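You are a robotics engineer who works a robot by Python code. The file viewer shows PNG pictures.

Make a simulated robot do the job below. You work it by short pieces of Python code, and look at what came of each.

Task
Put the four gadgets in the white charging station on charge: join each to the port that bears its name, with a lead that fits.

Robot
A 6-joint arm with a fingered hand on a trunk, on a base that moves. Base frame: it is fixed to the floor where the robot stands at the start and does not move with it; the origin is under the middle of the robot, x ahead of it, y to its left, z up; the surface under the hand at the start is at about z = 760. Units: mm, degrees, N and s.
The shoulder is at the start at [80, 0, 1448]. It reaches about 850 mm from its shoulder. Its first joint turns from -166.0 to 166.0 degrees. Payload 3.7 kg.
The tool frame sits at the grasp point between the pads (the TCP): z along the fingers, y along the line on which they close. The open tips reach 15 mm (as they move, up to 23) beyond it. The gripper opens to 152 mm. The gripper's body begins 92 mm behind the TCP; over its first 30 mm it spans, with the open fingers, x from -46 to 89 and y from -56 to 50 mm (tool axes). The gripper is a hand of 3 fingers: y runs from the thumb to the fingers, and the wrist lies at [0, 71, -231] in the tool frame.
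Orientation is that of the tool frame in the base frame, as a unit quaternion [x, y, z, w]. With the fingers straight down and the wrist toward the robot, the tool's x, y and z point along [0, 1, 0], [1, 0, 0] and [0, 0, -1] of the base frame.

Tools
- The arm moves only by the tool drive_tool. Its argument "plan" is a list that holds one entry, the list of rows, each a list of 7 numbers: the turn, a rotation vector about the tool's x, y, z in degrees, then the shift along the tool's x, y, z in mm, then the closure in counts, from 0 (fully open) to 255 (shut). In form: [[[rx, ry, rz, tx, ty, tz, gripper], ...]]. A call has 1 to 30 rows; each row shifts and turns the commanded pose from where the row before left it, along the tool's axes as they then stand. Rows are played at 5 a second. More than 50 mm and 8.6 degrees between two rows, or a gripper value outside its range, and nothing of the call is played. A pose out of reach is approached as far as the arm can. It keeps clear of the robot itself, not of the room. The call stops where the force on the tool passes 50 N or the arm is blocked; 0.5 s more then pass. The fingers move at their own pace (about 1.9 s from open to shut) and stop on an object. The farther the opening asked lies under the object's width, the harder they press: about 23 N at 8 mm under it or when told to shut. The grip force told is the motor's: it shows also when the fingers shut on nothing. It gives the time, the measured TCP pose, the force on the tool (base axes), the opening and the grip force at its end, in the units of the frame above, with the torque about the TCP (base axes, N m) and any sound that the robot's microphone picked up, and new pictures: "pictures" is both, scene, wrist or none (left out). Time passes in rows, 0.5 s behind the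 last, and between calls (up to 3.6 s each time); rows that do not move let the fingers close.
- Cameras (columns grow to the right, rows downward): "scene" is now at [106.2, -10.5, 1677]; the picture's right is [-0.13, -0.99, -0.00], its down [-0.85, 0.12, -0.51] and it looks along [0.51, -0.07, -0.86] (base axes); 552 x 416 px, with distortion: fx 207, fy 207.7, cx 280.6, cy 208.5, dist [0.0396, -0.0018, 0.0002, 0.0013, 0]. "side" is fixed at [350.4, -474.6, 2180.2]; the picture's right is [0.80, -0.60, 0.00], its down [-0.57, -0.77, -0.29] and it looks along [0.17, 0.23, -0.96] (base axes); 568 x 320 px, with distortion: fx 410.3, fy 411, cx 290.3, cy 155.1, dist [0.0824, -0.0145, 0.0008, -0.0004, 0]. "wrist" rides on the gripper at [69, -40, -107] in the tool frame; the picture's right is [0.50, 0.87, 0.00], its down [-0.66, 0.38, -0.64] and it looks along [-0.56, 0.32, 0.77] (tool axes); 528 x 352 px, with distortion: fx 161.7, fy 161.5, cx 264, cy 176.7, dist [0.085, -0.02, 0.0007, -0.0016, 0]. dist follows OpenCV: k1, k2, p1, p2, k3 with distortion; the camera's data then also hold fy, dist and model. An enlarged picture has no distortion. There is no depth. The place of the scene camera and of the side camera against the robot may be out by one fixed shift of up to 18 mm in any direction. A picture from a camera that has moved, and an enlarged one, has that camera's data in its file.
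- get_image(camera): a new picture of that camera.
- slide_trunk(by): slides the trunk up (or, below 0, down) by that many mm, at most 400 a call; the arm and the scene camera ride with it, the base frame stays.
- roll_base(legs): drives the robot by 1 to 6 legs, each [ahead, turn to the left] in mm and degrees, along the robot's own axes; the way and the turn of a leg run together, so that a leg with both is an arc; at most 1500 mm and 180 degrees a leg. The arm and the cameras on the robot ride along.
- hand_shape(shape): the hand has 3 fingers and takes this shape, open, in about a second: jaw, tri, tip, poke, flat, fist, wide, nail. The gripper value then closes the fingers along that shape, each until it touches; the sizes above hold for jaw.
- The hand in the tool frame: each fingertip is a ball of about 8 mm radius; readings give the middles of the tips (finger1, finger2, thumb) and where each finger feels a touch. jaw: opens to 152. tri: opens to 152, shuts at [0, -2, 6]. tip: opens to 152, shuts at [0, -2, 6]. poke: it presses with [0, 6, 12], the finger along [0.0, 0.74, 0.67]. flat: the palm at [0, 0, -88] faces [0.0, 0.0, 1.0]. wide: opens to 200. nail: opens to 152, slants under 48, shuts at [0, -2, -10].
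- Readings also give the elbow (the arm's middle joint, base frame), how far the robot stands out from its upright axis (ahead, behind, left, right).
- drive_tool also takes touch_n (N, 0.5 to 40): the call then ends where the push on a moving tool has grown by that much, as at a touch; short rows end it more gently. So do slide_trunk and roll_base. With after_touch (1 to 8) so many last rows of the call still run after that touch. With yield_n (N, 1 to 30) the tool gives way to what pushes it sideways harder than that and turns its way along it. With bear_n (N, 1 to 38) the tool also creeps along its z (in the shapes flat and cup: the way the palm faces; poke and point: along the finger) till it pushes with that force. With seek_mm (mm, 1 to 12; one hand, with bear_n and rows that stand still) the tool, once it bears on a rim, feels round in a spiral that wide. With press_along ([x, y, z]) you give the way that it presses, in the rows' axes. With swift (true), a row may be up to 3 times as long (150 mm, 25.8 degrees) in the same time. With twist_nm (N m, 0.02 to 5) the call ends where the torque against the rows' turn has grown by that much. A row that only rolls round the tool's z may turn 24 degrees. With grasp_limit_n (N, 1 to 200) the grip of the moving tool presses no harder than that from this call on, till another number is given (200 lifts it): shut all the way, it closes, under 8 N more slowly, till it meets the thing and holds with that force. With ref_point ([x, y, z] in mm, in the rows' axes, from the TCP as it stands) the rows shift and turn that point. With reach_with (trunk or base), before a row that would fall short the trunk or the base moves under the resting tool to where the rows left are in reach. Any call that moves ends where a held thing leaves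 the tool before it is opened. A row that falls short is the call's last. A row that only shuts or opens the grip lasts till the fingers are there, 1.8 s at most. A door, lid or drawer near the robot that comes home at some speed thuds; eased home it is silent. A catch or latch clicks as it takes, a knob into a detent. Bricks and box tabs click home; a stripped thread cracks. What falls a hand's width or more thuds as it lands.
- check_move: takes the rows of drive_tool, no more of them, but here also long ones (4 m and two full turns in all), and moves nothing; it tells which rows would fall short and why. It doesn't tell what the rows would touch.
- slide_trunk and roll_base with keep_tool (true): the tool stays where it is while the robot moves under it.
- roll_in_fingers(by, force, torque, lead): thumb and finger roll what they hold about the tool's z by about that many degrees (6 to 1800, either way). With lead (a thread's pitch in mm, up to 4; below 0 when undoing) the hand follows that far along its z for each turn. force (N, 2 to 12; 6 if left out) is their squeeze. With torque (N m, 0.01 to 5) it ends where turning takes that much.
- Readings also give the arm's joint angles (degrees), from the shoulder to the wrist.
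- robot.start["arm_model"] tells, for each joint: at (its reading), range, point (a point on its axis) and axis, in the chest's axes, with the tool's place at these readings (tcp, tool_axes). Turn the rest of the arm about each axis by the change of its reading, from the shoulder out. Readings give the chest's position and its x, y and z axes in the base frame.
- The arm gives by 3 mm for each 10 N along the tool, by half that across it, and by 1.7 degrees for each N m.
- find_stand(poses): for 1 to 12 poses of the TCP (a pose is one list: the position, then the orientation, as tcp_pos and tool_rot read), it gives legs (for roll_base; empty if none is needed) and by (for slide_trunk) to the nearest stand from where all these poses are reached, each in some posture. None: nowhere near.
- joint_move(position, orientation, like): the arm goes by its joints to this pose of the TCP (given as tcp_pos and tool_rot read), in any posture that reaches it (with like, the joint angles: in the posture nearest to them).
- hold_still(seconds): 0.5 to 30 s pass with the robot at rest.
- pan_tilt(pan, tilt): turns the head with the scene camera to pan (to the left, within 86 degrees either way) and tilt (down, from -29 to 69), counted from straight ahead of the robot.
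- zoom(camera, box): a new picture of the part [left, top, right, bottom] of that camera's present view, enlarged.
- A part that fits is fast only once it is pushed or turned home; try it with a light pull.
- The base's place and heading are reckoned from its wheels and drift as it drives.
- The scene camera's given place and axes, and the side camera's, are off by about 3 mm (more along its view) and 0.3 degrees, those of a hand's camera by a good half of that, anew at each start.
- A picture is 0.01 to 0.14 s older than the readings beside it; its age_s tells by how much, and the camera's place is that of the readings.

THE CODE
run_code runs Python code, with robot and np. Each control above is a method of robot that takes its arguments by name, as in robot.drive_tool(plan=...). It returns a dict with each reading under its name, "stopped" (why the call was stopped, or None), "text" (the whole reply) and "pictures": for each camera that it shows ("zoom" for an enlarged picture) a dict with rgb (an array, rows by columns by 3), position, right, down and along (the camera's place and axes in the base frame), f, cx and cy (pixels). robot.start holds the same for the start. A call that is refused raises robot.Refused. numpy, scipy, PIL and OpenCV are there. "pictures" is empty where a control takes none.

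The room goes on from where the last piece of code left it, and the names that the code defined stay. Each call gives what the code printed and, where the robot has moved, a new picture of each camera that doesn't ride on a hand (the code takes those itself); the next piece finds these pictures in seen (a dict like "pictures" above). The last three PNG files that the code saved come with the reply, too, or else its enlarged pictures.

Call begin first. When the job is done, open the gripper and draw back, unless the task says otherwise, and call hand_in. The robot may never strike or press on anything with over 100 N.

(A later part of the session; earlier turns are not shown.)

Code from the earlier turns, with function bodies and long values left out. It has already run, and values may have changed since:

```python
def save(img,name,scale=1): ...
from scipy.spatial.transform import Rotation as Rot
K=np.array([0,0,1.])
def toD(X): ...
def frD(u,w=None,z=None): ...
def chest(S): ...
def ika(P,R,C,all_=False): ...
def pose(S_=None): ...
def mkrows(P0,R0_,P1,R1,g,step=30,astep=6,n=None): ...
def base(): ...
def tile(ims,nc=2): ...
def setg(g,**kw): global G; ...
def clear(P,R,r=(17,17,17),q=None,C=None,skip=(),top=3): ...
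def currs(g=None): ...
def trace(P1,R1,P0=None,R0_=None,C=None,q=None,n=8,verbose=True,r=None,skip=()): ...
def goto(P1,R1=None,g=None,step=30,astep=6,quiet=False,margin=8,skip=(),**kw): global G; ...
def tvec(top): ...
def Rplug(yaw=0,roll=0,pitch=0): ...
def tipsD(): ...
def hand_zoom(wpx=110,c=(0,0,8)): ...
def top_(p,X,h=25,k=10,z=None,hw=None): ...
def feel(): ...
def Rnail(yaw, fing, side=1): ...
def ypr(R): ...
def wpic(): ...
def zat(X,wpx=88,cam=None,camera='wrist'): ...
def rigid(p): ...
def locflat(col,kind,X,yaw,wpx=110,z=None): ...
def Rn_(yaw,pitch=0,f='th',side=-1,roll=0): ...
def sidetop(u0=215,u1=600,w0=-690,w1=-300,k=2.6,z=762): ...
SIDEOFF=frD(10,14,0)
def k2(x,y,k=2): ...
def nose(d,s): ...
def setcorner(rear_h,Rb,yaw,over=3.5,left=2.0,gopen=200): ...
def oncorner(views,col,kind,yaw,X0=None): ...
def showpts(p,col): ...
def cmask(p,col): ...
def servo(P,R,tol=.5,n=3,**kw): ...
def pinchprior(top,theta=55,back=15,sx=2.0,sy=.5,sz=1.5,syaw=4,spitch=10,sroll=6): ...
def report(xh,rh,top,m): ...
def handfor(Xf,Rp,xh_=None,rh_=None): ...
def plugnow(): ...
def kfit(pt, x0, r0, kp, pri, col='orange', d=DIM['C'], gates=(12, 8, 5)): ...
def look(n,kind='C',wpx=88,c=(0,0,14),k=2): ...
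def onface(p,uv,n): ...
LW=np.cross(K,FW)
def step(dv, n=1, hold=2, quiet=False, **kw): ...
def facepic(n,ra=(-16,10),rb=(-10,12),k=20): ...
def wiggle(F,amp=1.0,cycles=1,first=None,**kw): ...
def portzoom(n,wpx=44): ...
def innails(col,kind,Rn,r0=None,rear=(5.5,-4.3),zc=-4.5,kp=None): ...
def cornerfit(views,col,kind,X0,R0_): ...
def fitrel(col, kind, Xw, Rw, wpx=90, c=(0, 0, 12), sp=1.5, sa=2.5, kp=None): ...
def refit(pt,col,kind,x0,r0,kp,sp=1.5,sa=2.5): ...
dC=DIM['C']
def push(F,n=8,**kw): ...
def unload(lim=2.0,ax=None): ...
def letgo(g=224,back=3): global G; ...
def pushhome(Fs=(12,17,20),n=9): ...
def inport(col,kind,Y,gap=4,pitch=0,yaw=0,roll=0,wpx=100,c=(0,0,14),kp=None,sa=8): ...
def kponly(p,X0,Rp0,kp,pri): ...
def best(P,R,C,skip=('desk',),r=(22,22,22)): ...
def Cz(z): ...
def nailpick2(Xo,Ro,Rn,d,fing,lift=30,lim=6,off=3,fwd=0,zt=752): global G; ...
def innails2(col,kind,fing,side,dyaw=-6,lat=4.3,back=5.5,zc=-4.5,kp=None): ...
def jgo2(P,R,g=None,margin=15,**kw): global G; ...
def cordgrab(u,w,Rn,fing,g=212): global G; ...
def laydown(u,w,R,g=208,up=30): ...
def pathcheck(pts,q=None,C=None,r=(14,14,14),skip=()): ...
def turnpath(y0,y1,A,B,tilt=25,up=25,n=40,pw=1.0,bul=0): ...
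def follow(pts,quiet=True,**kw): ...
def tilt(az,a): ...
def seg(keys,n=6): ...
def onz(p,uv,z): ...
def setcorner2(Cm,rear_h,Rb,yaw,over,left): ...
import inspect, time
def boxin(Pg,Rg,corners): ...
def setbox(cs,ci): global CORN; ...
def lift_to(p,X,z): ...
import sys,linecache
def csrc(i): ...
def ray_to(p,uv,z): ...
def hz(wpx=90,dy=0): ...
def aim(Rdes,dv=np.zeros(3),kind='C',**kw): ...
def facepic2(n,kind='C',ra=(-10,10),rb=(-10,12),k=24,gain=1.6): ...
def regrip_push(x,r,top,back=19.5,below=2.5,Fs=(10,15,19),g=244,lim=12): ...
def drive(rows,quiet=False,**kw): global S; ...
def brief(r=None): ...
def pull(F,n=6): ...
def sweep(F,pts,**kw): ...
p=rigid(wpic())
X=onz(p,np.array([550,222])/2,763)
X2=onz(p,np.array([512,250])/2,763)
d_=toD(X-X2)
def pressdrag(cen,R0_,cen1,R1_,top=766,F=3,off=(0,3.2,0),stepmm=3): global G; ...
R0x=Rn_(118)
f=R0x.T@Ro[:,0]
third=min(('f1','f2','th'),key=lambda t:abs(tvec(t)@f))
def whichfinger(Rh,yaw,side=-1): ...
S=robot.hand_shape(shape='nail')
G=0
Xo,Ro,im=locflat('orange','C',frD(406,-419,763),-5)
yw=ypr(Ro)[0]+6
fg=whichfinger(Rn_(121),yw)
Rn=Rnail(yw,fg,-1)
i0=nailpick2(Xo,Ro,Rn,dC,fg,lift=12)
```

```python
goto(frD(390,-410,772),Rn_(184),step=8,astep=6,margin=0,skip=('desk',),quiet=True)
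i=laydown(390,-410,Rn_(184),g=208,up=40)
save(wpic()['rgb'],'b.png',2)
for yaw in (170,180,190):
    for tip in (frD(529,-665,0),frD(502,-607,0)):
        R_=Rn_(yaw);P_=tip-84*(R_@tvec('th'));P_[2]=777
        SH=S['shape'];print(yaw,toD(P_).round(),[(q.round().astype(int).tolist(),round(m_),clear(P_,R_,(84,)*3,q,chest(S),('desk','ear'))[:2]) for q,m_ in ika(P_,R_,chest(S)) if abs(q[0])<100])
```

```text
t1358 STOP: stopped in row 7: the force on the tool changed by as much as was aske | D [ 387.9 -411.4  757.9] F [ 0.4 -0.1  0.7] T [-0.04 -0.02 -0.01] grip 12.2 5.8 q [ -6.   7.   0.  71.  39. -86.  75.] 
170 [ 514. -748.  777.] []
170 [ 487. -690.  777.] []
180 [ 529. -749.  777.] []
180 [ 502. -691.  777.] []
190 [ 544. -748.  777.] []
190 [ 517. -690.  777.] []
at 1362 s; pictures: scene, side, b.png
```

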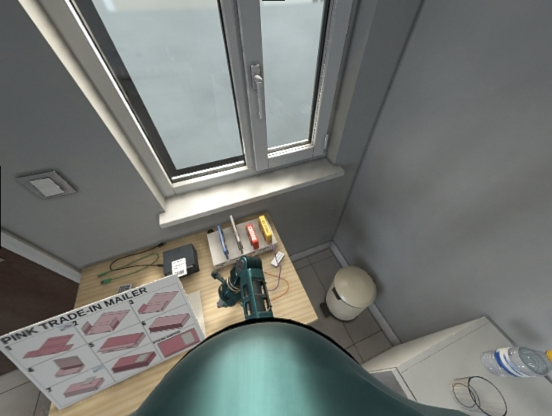

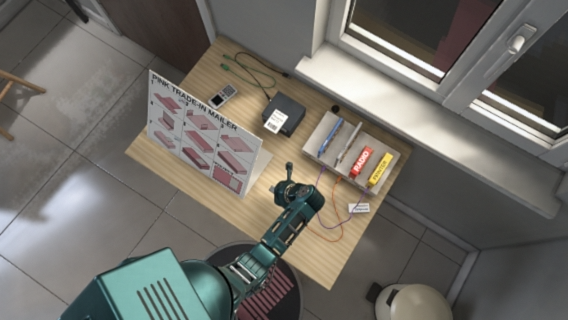

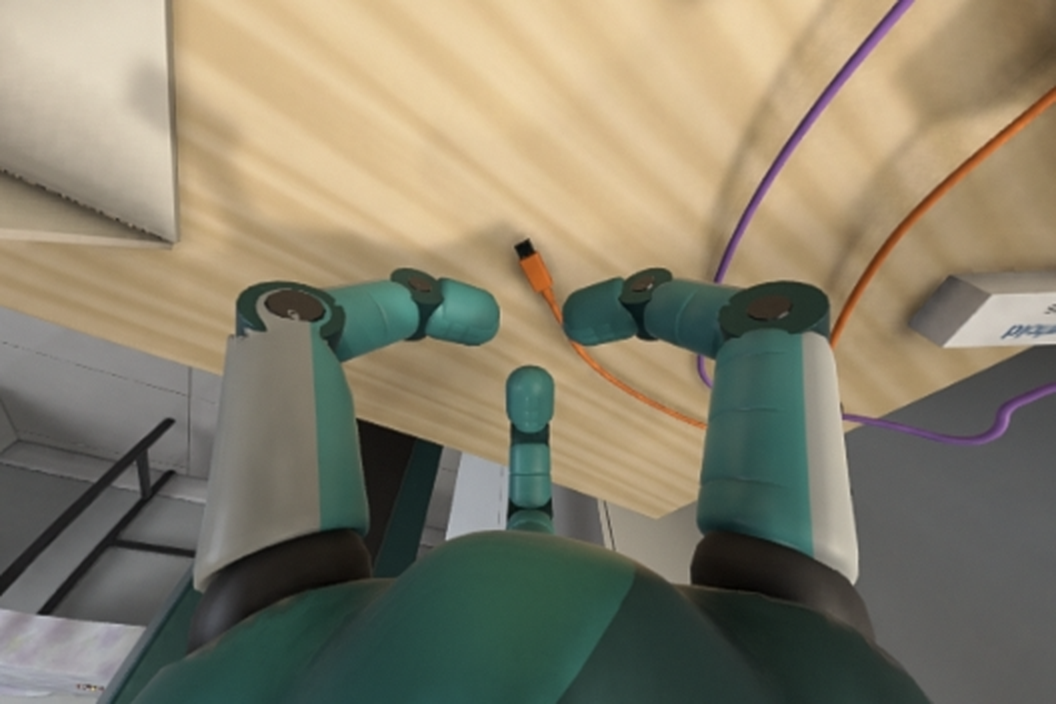

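```python
SHAPE='tip'
for z in (1250,1320,1410):
  for fg,yaws in (('f2',(45,55,65,75)),('th',(150,170,185))):
    for yaw in yaws:
        o=[]
        for tip in (frD(529,-665,0),frD(502,-607,0)):
            R_=Rn_(yaw);P_=tip-70*(R_@tvec(fg));P_[2]=777
            o.append([(int(q[6]),round(m_),clear(P_,R_,(70,)*3,q,Cz(z),('desk','ear'))[0]) for q,m_ in ika(P_,R_,Cz(z)) if abs(q[0])<100][:1])
        print(z,fg,yaw,o)
for z in (1250,1320,1410):
  for yaw in (10,70,130,190):
    R_=Rn_(yaw);P_=frD(482,-568,781)
    print('grasp',z,yaw,[(int(q[6]),round(m_),clear(P_,R_,(40,)*3,q,Cz(z),('desk','ear'))[0]) for q,m_ in ika(P_,R_,Cz(z)) if abs(q[0])<100])
SHAPE=None
```

```text
1250 f2 45 [[(-165, 7, (31.0, 'station', 'f2'))], [(-161, 11, (30.9, 'p2', 'f2'))]]
1250 f2 55 [[], [(-171, 0, (31.6, 'p2', 'f2'))]]
1250 f2 65 [[], []]
1250 f2 75 [[(160, 12, (31.6, 'station', 'f2'))], [(166, 5, (29.1, 'p2', 'f2'))]]
1250 th 150 [[(85, 14, (30.7, 'station', 'th'))], [(94, 8, (29.9, 'p2', 'th'))]]
1250 th 170 [[], [(75, 2, (10.1, 'printer', 'cam'))]]
1250 th 185 [[], [(58, 1, (-4.9, 'printer', 'cam'))]]
1320 f2 45 [[(-161, 10, (31.0, 'station', 'f2'))], [(-157, 14, (30.9, 'p2', 'f2'))]]
1320 f2 55 [[], [(-170, 2, (31.6, 'p2', 'f2'))]]
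1320 f2 65 [[(170, 2, (31.4, 'station', 'f2'))], []]
1320 f2 75 [[(155, 16, (31.6, 'station', 'f2'))], [(163, 8, (29.1, 'p2', 'f2'))]]
1320 th 150 [[(72, 27, (30.7, 'station', 'th'))], [(84, 19, (29.9, 'p2', 'th'))]]
1320 th 170 [[], [(63, 17, (10.1, 'printer', 'cam'))]]
1320 th 185 [[], []]
1410 f2 45 [[], [(-149, 23, (30.9, 'p2', 'f2'))]]
1410 f2 55 [[], [(-166, 6, (31.6, 'p2', 'f2'))]]
1410 f2 65 [[], []]
1410 f2 75 [[], [(155, 17, (29.1, 'p2', 'f2'))]]
1410 th 150 [[], []]
1410 th 170 [[], []]
1410 th 185 [[], []]
grasp 1250 10 [(-117, 18, (22.0, 'o1', 'f2'))]
grasp 1250 70 []
grasp 1250 130 [(124, 22, (-0.1, 'printer', 'cam'))]
grasp 1250 190 []
grasp 1320 10 [(-108, 29, (22.0, 'o1', 'f2'))]
grasp 1320 70 []
grasp 1320 130 [(115, 33, (-0.1, 'printer', 'cam'))]
grasp 1320 190 [(63, 3, (2.0, 'p2', 'f1'))]
grasp 1410 10 [(-94, 46, (22.0, 'o1', 'f2'))]
grasp 1410 70 []
grasp 1410 130 [(102, 50, (-0.1, 'printer', 'cam'))]
grasp 1410 190 []
at 1362 s; pictures: none, as the robot has not moved
```

```python
goto(frD(400,-470,900),Rn_(160),step=25,quiet=True)
S=robot.hand_shape(shape='tip');G=0;setg(47,grasp_limit_n=200)
goto(frD(470,-700,960),Rn_(150),step=30,quiet=True)
S=robot.slide_trunk(by=-85);print(S['chest position'],S['fingertips'])
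Rp_=Rn_(150);tt=np.array(S['fingertips'][2]);tt[2]=0
Pp=frD(539,-658.5,0)-Rp_@tt;Pp[2]=830
goto(Pp,Rp_,step=20)
pz=rigid(zat(frD(520,-640,775),200));save(top_(pz,frD(510,-630,779),60,7),'a.png');save(wpic()['rgb'],'b.png',2);print(tipsD())
```

```text
[142.7, -412.2, 1327.6] [[60.8, 35.4, 5.7], [-59.8, 35.0, 5.9], [0.1, -69.9, 6.1]]
t1371  | D [ 502.3 -717.2  829.3] F [-0.8  0.4 -0.2] T [-0.05  0.01  0.02] grip 122.7 0.0 q [ 28.  42.   0.  47.  39. -96.  82.] 
[[ 537.26 -778.23  823.45]
 [ 431.6  -717.25  823.62]
 [ 537.22 -656.68  823.04]]
at 1371 s; pictures: scene, side, a.png, b.png
```

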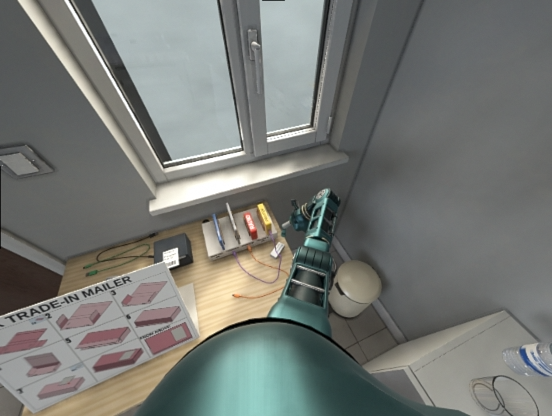

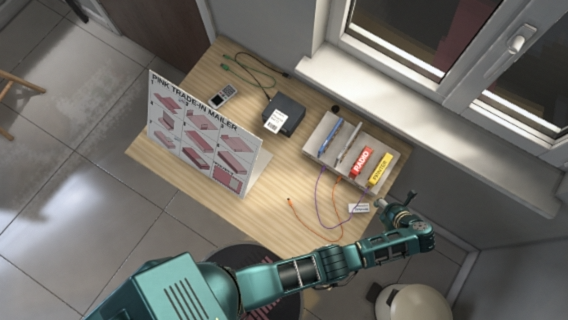

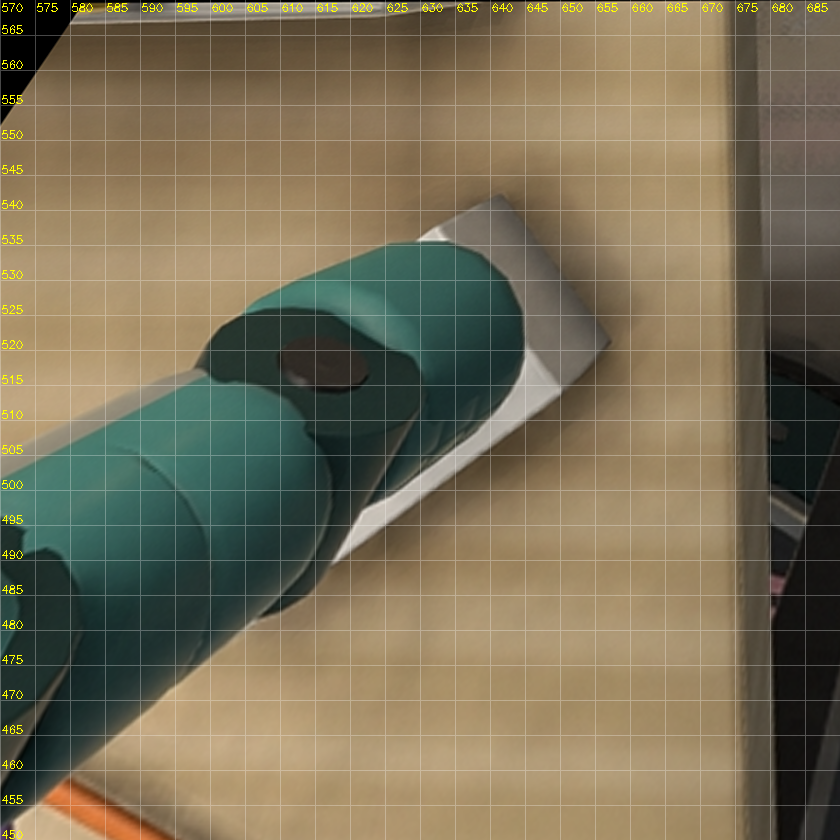

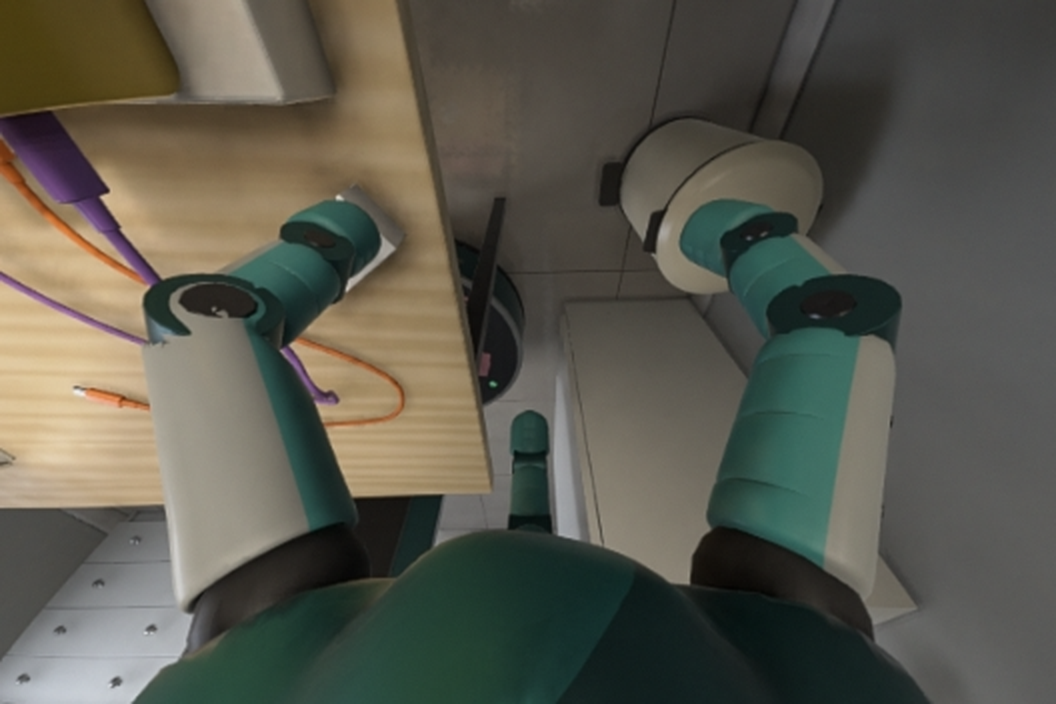

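```python
step(-52*K,8,1,True,touch_n=3)
dp=Rplug(129)[:,0]
step(42*dp,14,1,touch_n=4)
save(sidetop(380,600,-690,-470,3.5),'a.png');save(wpic()['rgb'],'b.png',2)
```

```text
t1376  | D [ 476.4 -683.4  776.6] F [ 0.4 -1.1 -1.4] T [ 0.04 -0.    0.01] grip 122.8 0.1 q [ 27.  33.   0.  52.  39. -92.  81.]
at 1376 s; pictures: scene, side, a.png, b.png
```

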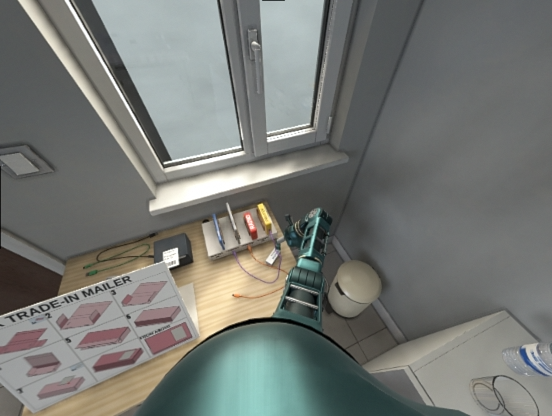

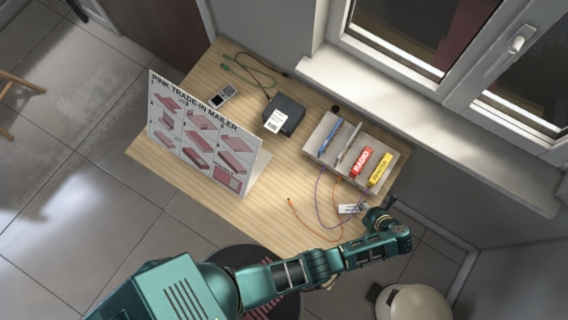

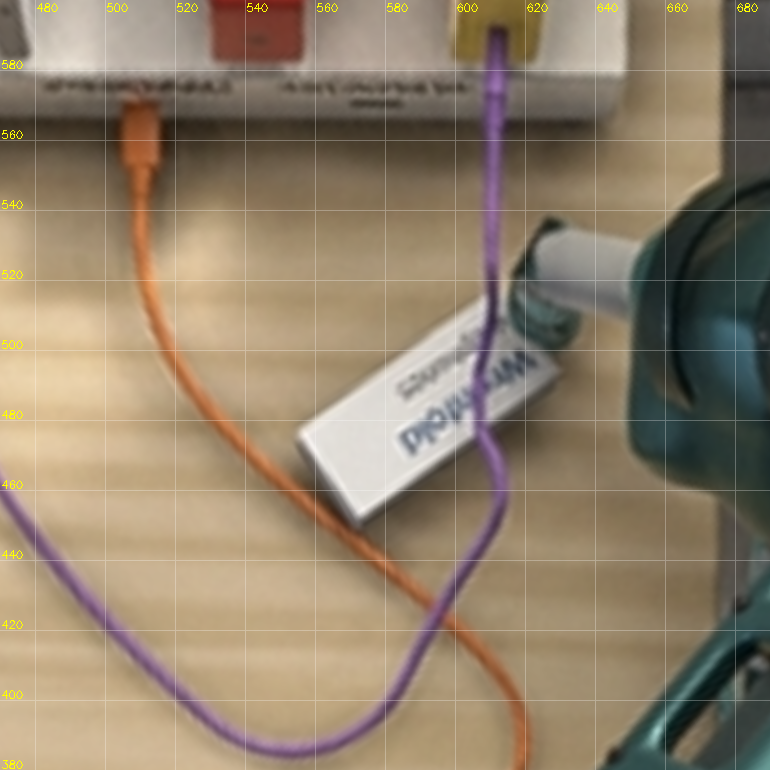

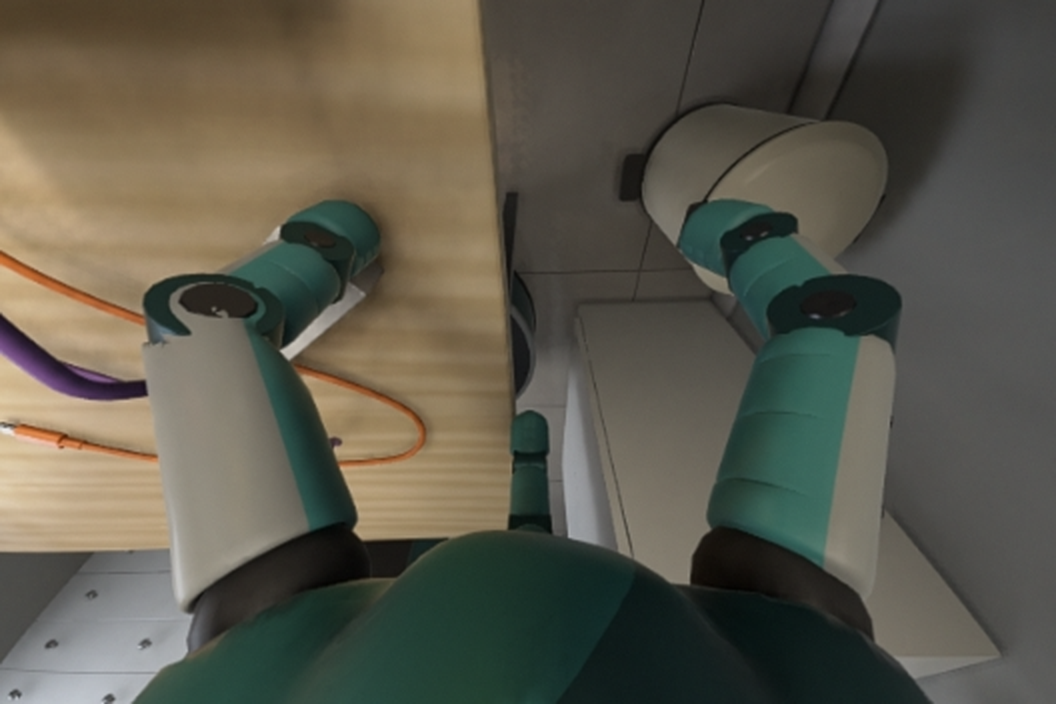

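```python
step(28*Rplug(123)[:,0],10,1,touch_n=3)
im1=sidetop(380,600,-690,-470,2.6)
step(-32*LW,4,0,True);step(130*K,5,0,True)
goto(frD(400,-690,930),Rn_(140),step=30)
save(tile([im1,sidetop(380,600,-690,-470,2.6)]),'a.png');save(wpic()['rgb'],'b.png',2)
```

```text
t1379  | D [ 462.  -662.6  777. ] F [0.4 0.1 0.3] T [ 0.    0.03 -0.06] grip 124.2 0.1 q [ 26.  27.   0.  63.  40. -95.  85.] 
   0.12 [  29.   32.    0.   84.   45. -115.  101.] 0 [ 231. -591. 1058.] [ 421. -754. 1141.] [(72.8, 'p2', 'th'), (75.1, 'printer', 'th')]
   0.25 [  30.   31.    0.   86.   45. -116.  102.] -1 [ 225. -589. 1053.] [ 412. -753. 1144.] [(79.4, 'p2', 'th'), (82.5, 'printer', 'th')]
   0.38 [  31.   30.    0.   89.   46. -117.  104.] -2 [ 220. -587. 1049.] [ 402. -752. 1147.] [(86.0, 'p2', 'th'), (89.9, 'printer', 'th')]
   0.5 [  31.   29.    0.   92.   46. -118.  106.] -3 [ 214. -585. 1046.] [ 392. -750. 1149.] [(92.9, 'p2', 'th'), (97.4, 'printer', 'th')]
   0.62 [  32.   28.    0.   94.   46. -118.  107.] -3 [ 209. -584. 1042.] [ 383. -749. 1152.] [(99.8, 'p2', 'th'), (104.8, 'printer', 'th')]
   0.75 [  33.   27.    0.   97.   47. -119.  109.] -4 [ 204. -582. 1039.] [ 373. -747. 1155.] [(106.8, 'p2', 'th'), (112.3, 'printer', 'th')]
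   0.88 [  34.   26.    0.   99.   47. -120.  110.] -5 [ 198. -580. 1036.] [ 364. -746. 1158.] [(114.0, 'p2', 'th'), (119.9, 'printer', 'th')]
   1.0 [  34.   25.    0.  101.   48. -121.  112.] -6 [ 193. -579. 1033.] [ 355. -744. 1161.] [(121.1, 'p2', 'th'), (127.5, 'printer', 'th')]
Traceback (most recent call last):
  File "code276", line 4, in <module>
    goto(frD(400,-690,930),Rn_(140),step=30)
    ~~~~^^^^^^^^^^^^^^^^^^^^^^^^^^^^^^^^^^^^
  File "code26", line 29, in goto
    trace(P1,R1,skip=skip); raise Exception('refused path: joint margin %s clearance %s'%(m,c))
                            ^^^^^^^^^^^^^^^^^^^^^^^^^^^^^^^^^^^^^^^^^^^^^^^^^^^^^^^^^^^^^^^^^^^
Exception: refused path: joint margin -5.5083822719224855 clearance (75.0, 'p2', 'th')
at 1382 s; pictures: scene, side, 1797_zoom.png
```

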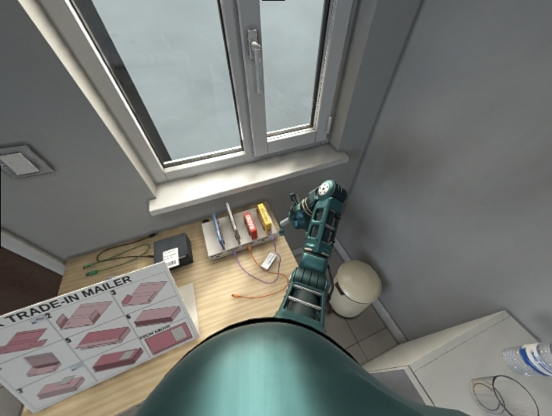

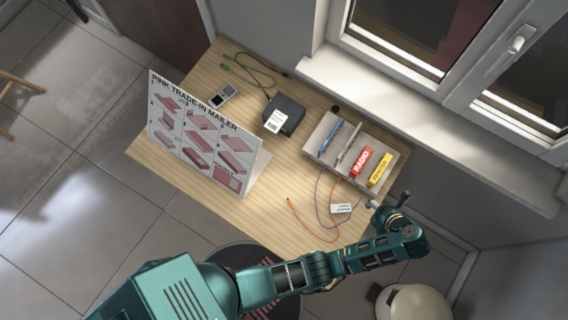

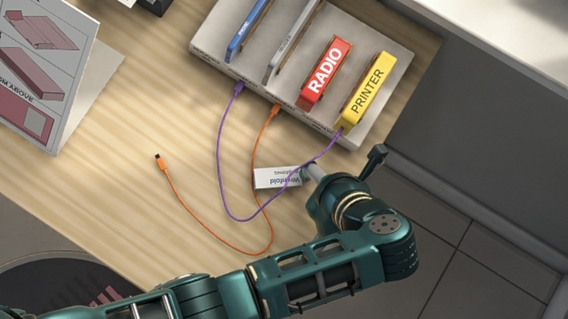

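```python
S=robot.slide_trunk(by=70,keep_tool=True);brief()
setg(150)
save(sidetop(300,600,-690,-370,2.8),'a.png')
```

```text
t1383  | D [ 463.7 -694.7  906.1] F [-0.7 -0.6 -0.5] T [0.01 0.03 0.03] grip 124.3 0.0 q [  29.   31.    0.   69.   41. -105.   89.]
at 1385 s; pictures: scene, side, a.png
```

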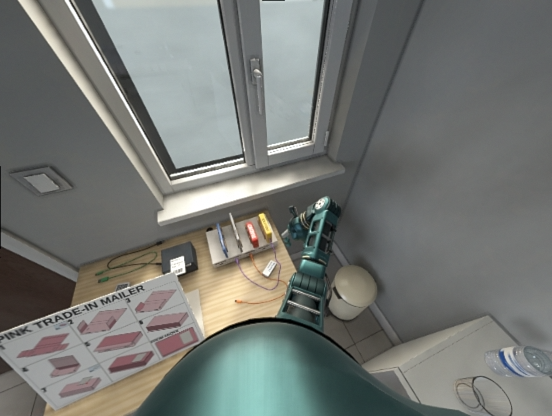

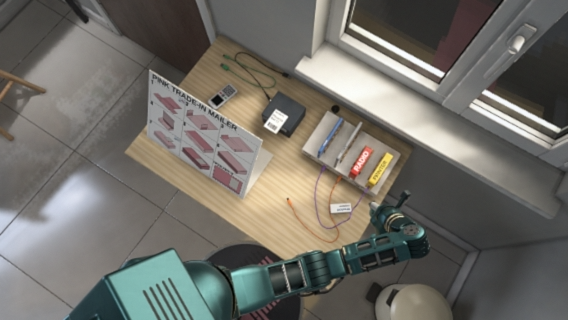

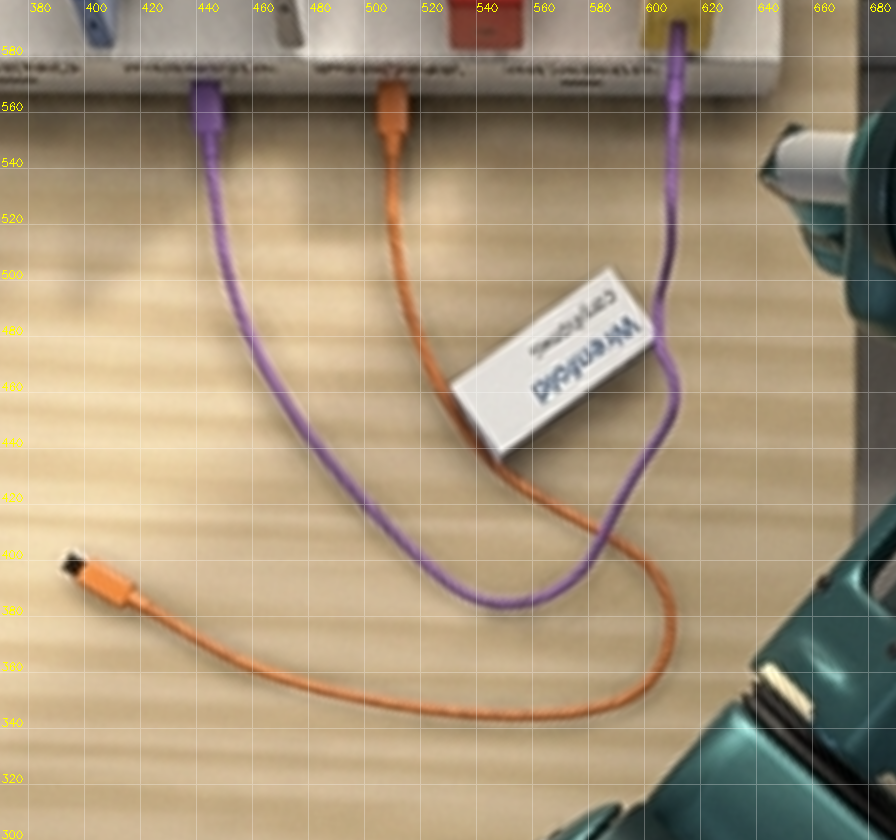

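```python
BOXN=[[477,-604.5],[434.7,-548],[458,-531.4],[500,-587.7]];setbox(BOXN,0)
bc=np.array(BOXN).mean(0);Rb=Rn_(127);Pb=frD(bc[0],bc[1],0)+8.0*Rb[:,1]
setg(153)
goto(frD(440,-545,905),Rb,step=30,quiet=True)
goto(frD(455,-543,830),Rb,step=20,quiet=True)
pz=rigid(zat(frD(*bc,779),200));save(top_(pz,frD(*bc,779),55,8),'a.png')
goto(frD(457,-543,800),Rb,step=10,margin=3,quiet=True)
Pb[2]=799;goto(Pb,Rb,step=6,margin=3)
save(wpic()['rgb'],'b.png',2);print(tipsD())
pz=rigid(zat(frD(*bc,779),200));save(top_(pz,frD(*bc,779),55,8),'c.png')
```

```text
t1390  | D [ 459.1 -573.8  799.7] F [ 0.3 -0.4 -0.2] T [-0.02  0.03  0.03] grip 62.2 0.1 q [ 15.  13.   0.  76.  37. -72. 111.] 
[[ 463.81 -613.69  793.63]
 [ 422.17 -559.29  793.63]
 [ 490.18 -550.08  793.54]]
at 1390 s; pictures: scene, side, a.png, b.png, c.png
```

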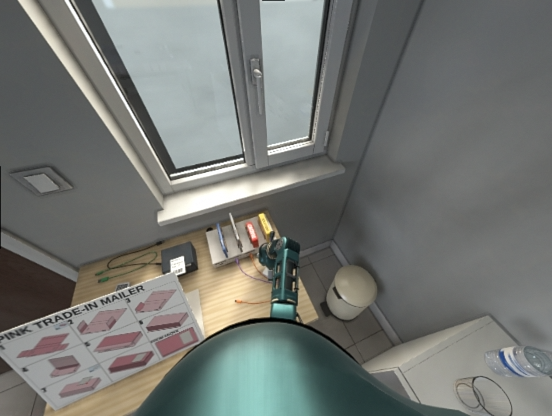

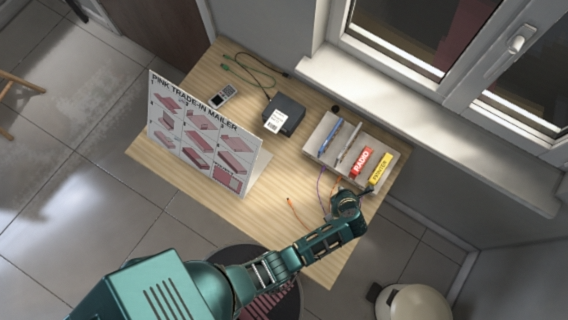

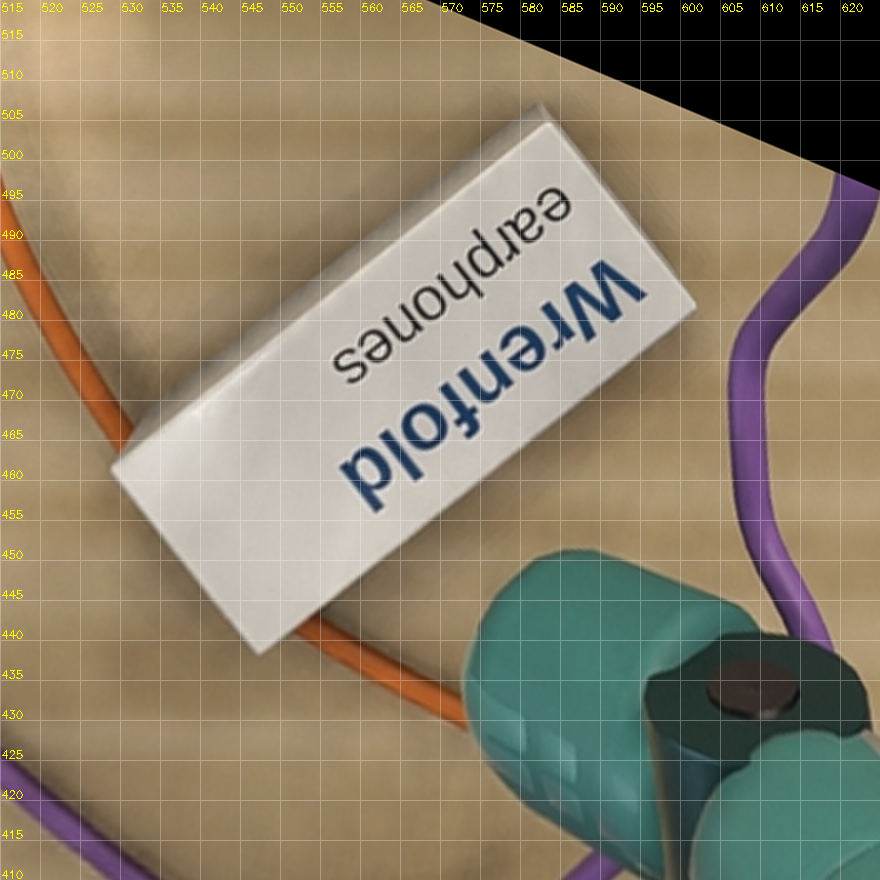

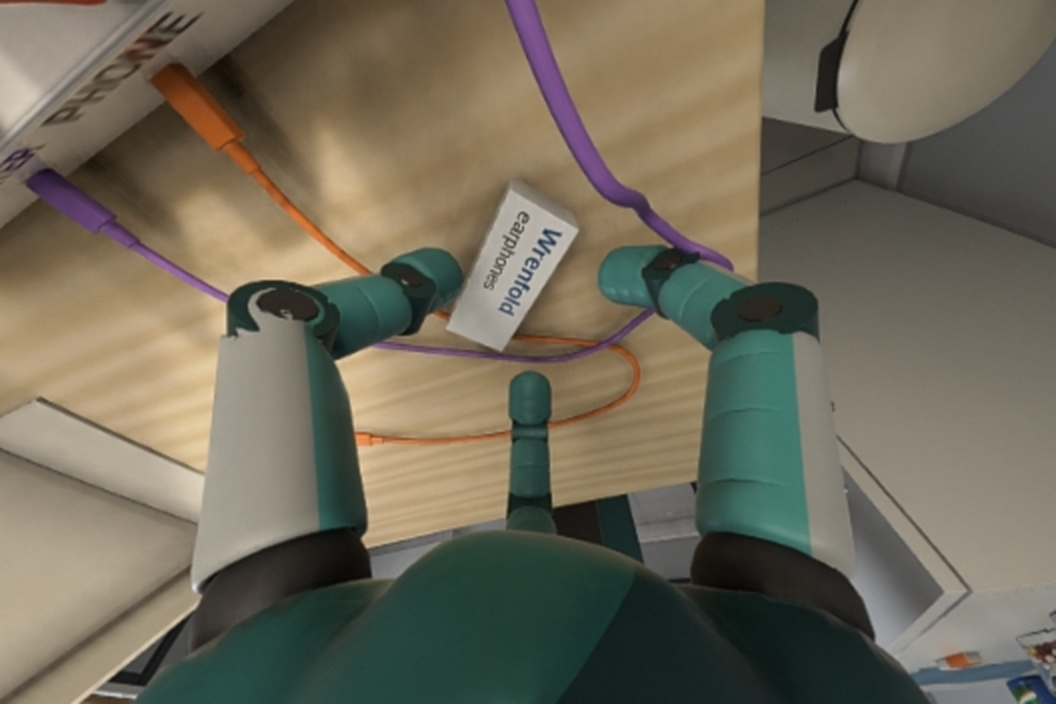

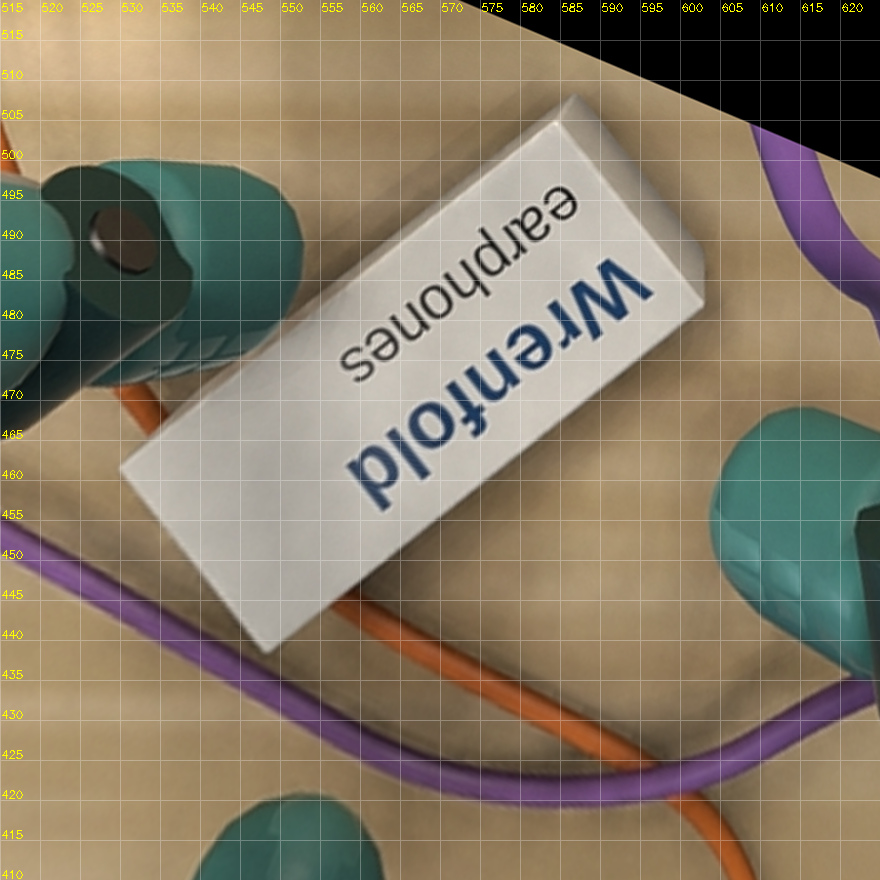

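```python
BOXN=np.array([[482,-603],[438.3,-548.4],[461.6,-530],[505,-584.6]]);setbox(BOXN,0)
bc=BOXN.mean(0);Rb=Rn_(128.5);Pb=frD(bc[0],bc[1],0)+8.3*Rb[:,1]
Pb[2]=795;goto(Pb,Rb,step=5,margin=-99,quiet=True)
Pb[2]=781;goto(Pb,Rb,step=3,margin=-99,touch_n=2.5)
print(clear(*pose(),currs(),skip=('ear','desk')))
G=215;drive([[0,0,0,0,0,0,G]]*8,grasp_limit_n=5);feel()
Pbox_grab,Rbox_grab=pose();bh=boxin(Pbox_grab,Rbox_grab,BOXN)
step(14*K,3,0,True);step(30*K+15*LW,4,2);feel()
save(wpic()['rgb'],'b.png',2)
```

```text
t1393  | D [ 468.5 -571.4  781.6] F [-0.5  0.3  0.3] T [0.   0.   0.01] grip 62.2 0.1 q [ 14.  15.   0.  68.  38. -68. 106.] 
[(10.6, 'printer', 'cam'), (31.8, 'p2', 'cam'), (33.0, 'o1', 'th')]
t1395  | D [ 468.5 -571.6  781.8] F [ 0.9 -1.1  1.5] T [-0.02  0.01  0.04] grip 38.9 5.1 q [ 14.  15.   0.  68.  38. -68. 106.] mean F [-0.1  0.1  0.1]
tips [[21.5, 12.1, 4.2], [-21.2, 12.0, 5.0], [0.2, -28.9, 5.9]] touch [[20.6, 6.2, 7.5], [-20.3, 6.6, 6.8], [-0.4, -22.8, 5.8]]
  tipsD [[472.4, -596.0, 777.6], [445.9, -562.5, 776.8], [491.2, -553.8, 775.9]]  touchD [[476.5, -591.6, 774.3], [450.7, -559.9, 775.0], [486.1, -557.1, 776.0]]
t1397  | D [ 466.9 -554.   825. ] F [-0.2 -0.2 -0.7] T [ 0.03  0.01 -0.01] grip 38.8 5.6 q [ 12.  13.   0.  82.  36. -76. 115.] mean F [-0.1  0.2 -0. ]
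tips [[21.5, 12.1, 4.2], [-21.2, 12.0, 5.0], [0.2, -28.9, 5.9]] touch [[21.0, 6.8, 6.9], [-20.2, 6.9, 7.5], [0.2, -23.5, 6.1]]
  tipsD [[470.9, -578.4, 820.9], [444.3, -544.9, 820.0], [489.6, -536.1, 819.1]]  touchD [[474.7, -574.7, 818.2], [448.9, -542.5, 817.5], [485.4, -539.5, 818.9]]
at 1397 s; pictures: scene, side, b.png
```

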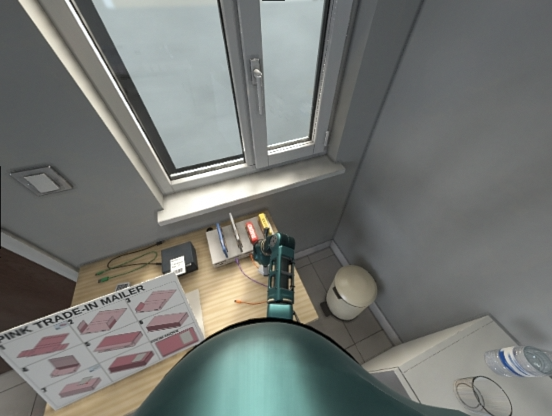

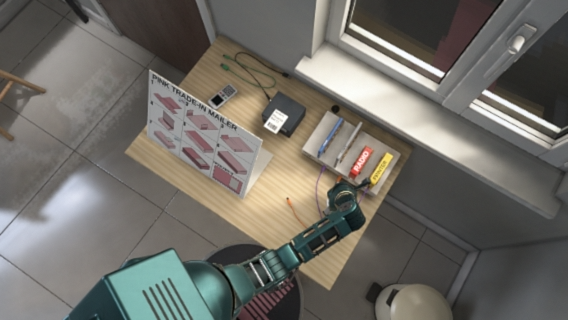

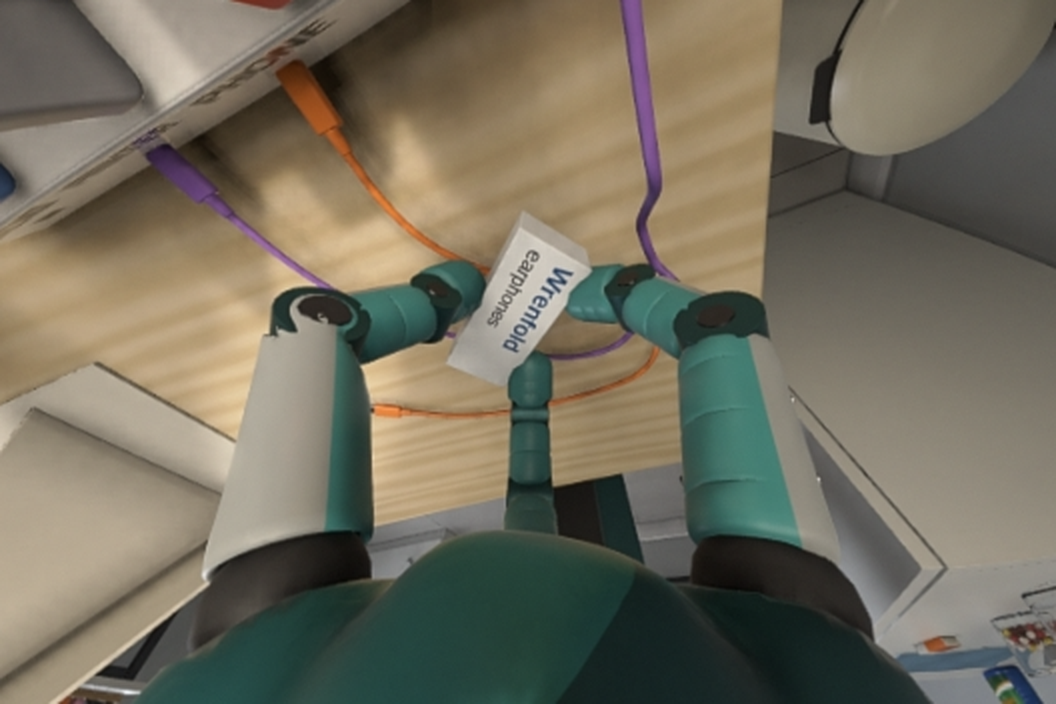

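```python
for yaw in (106,110,114):
    Rb=Rn_(yaw);Pb=frD(432,-393,779)-Rb@bh[0]
    print(yaw,toD(Pb).round(1),[toD(Pb+Rb@b).round(1)[:2].tolist() for b in bh],[[(int(q[6]),round(m_),clear(Pb+[0,0,dz],Rb,(34,)*3,q,chest(S),('desk','ear'))[0]) for q,m_ in ika(Pb+[0,0,dz],Rb,chest(S)) if abs(q[0])<100] for dz in (0,50)])
```

```text
106 [ 431.5 -358.9  781.9] [[432.0, -393.0], [412.5, -325.8], [441.1, -317.7], [460.3, -384.8]] [[], []]
110 [ 429.1 -359.   781.9] [[432.0, -393.0], [407.9, -327.4], [435.8, -317.3], [459.6, -382.8]] [[(170, 1, (34.4, 'sign', 'f2'))], [(171, 0, (21.1, 'sign', 'f2'))]]
114 [ 426.8 -359.3  781.9] [[432.0, -393.0], [403.3, -329.2], [430.5, -317.2], [458.9, -380.9]] [[(164, 8, (34.1, 'sign', 'f2'))], [(166, 6, (23.7, 'sign', 'f2'))]]
at 1397 s; pictures: none, as the robot has not moved
```

```python
Rb=Rn_(114);Pb=frD(433,-394,779)-Rb@bh[0]
goto(frD(440,-450,830),Rn_(120),step=25,skip=('ear',),quiet=True)
goto(Pb+[0,0,35],Rb,step=20,skip=('ear',),quiet=True)
goto(Pb+[0,0,8],Rb,step=8,skip=('ear','desk'),margin=0,quiet=True)
goto(Pb+[0,0,-4],Rb,step=1,skip=('ear','desk'),margin=0,touch_n=2)
setg(172,grasp_limit_n=200);drive([[0,0,0,0,0,0,G]]*3,True)
step(10*K,3,0,True);step(40*K-15*LW,4,1)
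pz=rigid(zat(frD(430,-365,775),200))
save(top_(pz,frD(425,-370,779),65,7),'a.png');save(wpic()['rgb'],'b.png',2)
```

```text
t1405 STOP: stopped in row 14: the force on the tool changed by as much as was ask | D [ 426.4 -359.3  781.4] F [-0.4 -0.4  0.1] T [ 0.03 -0.01  0.03] grip 38.6 5.1 q [-23.   0.   0.  87.  10. -49. 164.] 
t1409  | D [ 427.8 -374.7  831.6] F [ 0.4 -0.1  0.2] T [-0.   -0.04  0.01] grip 49.7 0.0 q [-21.  -0.   0. 100.  11. -60. 163.]
at 1409 s; pictures: scene, side, a.png, b.png
```

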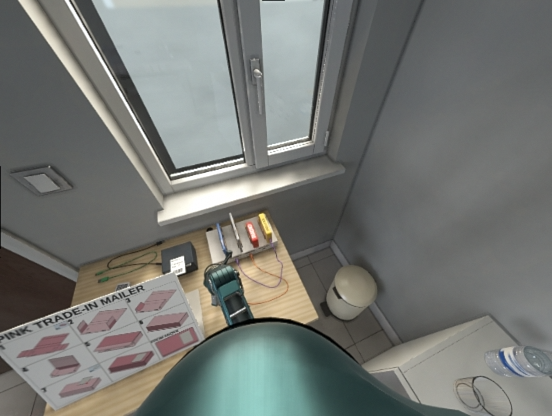

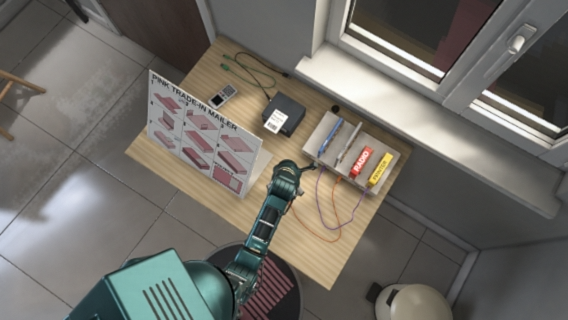

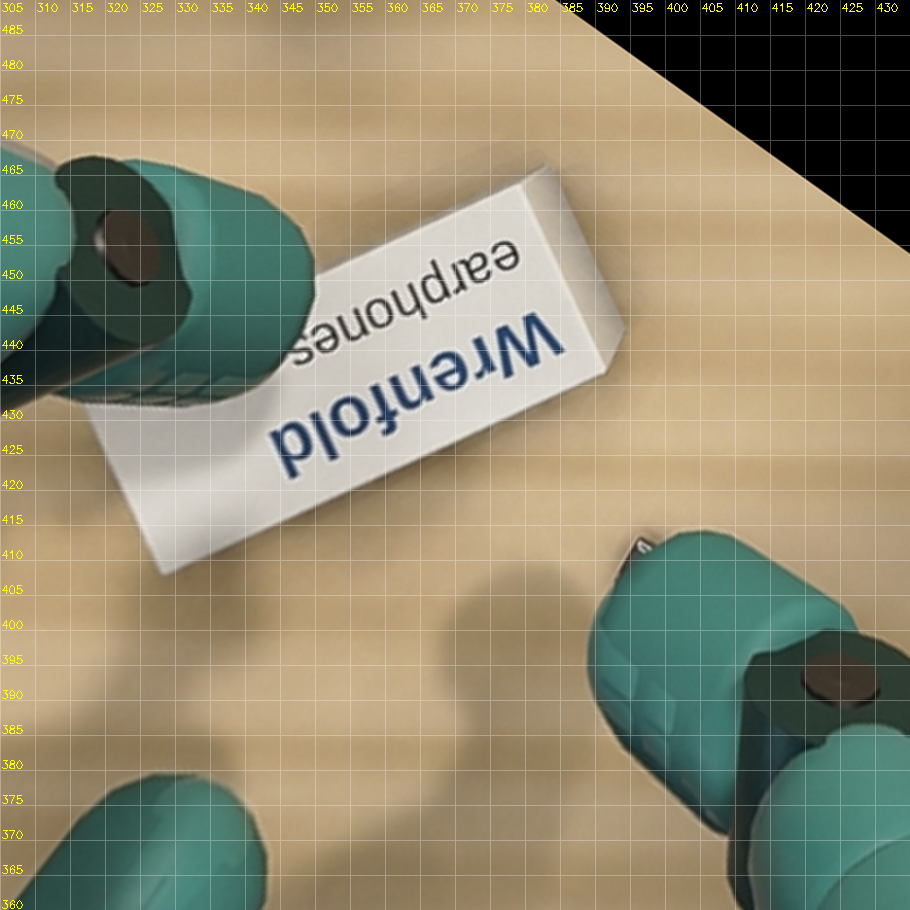

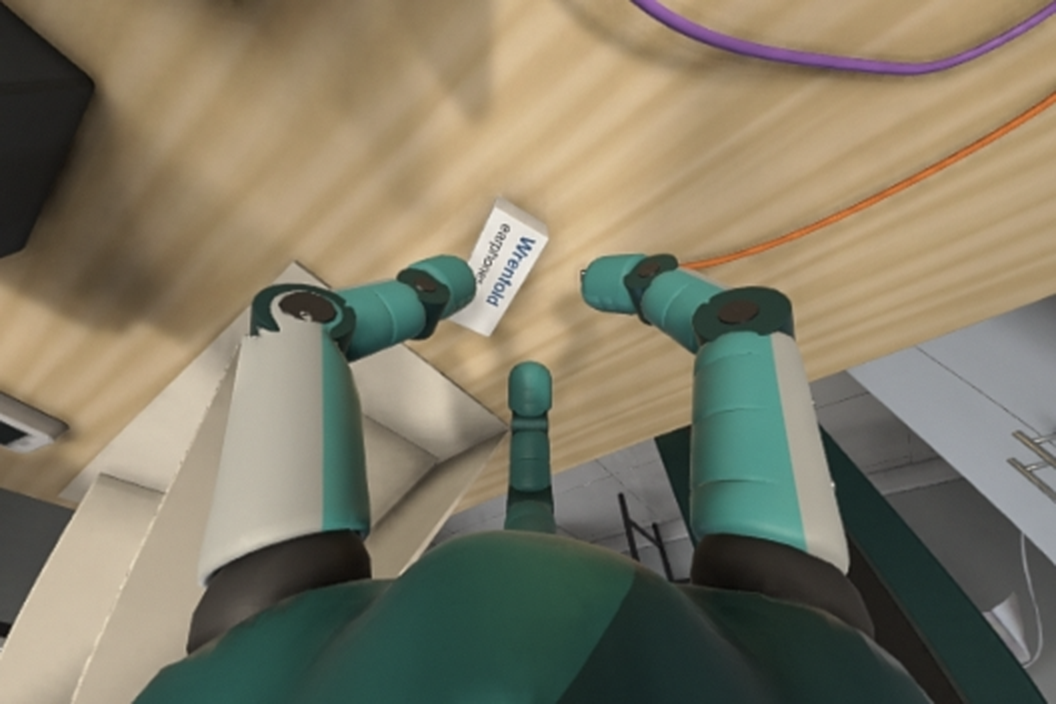

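```python
setbox([[436.7,-391.3],[408,-328.3],[435,-316.3],[463.8,-379.3]],0)
print(S['stands out'],S['robot x, y, heading']);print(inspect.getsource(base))
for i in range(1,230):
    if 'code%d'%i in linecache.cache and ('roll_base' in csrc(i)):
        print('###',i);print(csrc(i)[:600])
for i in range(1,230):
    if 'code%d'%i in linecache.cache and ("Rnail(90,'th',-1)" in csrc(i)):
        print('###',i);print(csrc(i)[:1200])
```

```text
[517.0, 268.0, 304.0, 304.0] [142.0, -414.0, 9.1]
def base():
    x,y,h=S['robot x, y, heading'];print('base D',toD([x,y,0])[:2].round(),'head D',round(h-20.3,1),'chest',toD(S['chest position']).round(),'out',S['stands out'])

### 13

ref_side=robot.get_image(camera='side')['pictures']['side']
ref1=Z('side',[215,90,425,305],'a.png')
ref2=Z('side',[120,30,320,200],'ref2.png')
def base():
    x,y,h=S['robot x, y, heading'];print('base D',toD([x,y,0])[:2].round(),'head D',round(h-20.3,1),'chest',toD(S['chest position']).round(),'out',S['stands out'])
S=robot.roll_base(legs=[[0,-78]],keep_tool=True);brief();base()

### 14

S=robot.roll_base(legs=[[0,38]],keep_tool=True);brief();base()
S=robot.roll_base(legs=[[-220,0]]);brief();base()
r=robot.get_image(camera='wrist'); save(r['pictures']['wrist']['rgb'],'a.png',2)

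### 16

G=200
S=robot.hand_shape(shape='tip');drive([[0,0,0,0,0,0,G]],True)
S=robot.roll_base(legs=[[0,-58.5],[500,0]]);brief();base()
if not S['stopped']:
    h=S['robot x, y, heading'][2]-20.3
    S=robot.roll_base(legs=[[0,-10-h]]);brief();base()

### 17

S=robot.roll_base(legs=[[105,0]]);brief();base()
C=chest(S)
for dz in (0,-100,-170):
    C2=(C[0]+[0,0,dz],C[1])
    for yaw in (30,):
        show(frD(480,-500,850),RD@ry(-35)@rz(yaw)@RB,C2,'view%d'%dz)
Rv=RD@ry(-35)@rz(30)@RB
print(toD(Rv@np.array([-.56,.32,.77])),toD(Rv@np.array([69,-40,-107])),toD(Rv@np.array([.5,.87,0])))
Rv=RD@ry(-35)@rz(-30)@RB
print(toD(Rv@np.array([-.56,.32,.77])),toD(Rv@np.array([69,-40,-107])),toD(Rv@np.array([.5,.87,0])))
at 1409 s; pictures: none, as the robot has not moved
```

```python
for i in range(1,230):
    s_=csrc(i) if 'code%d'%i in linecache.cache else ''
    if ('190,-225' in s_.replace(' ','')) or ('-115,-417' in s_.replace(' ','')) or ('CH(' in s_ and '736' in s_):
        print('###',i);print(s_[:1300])
print(S['head pan, tilt'])
a=robot.get_image(camera='side')['pictures']['side'];a=dict(a);a['position']=a['position']+SIDEOFF
save(robot.zoom(camera='side',box=[180,200,400,320])['pictures']['zoom']['rgb'],'a.png',2)
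r_=robot.pan_tilt(pan=-80,tilt=60);save(r_['pictures']['scene']['rgb'],'b.png',2);pR=r_['pictures']['scene']
r_=robot.pan_tilt(pan=80,tilt=60);save(r_['pictures']['scene']['rgb'],'c.png',2);pL=r_['pictures']['scene'];S=r_
```

```text
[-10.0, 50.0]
at 1413 s; pictures: scene, side, a.png, b.png, c.png
```

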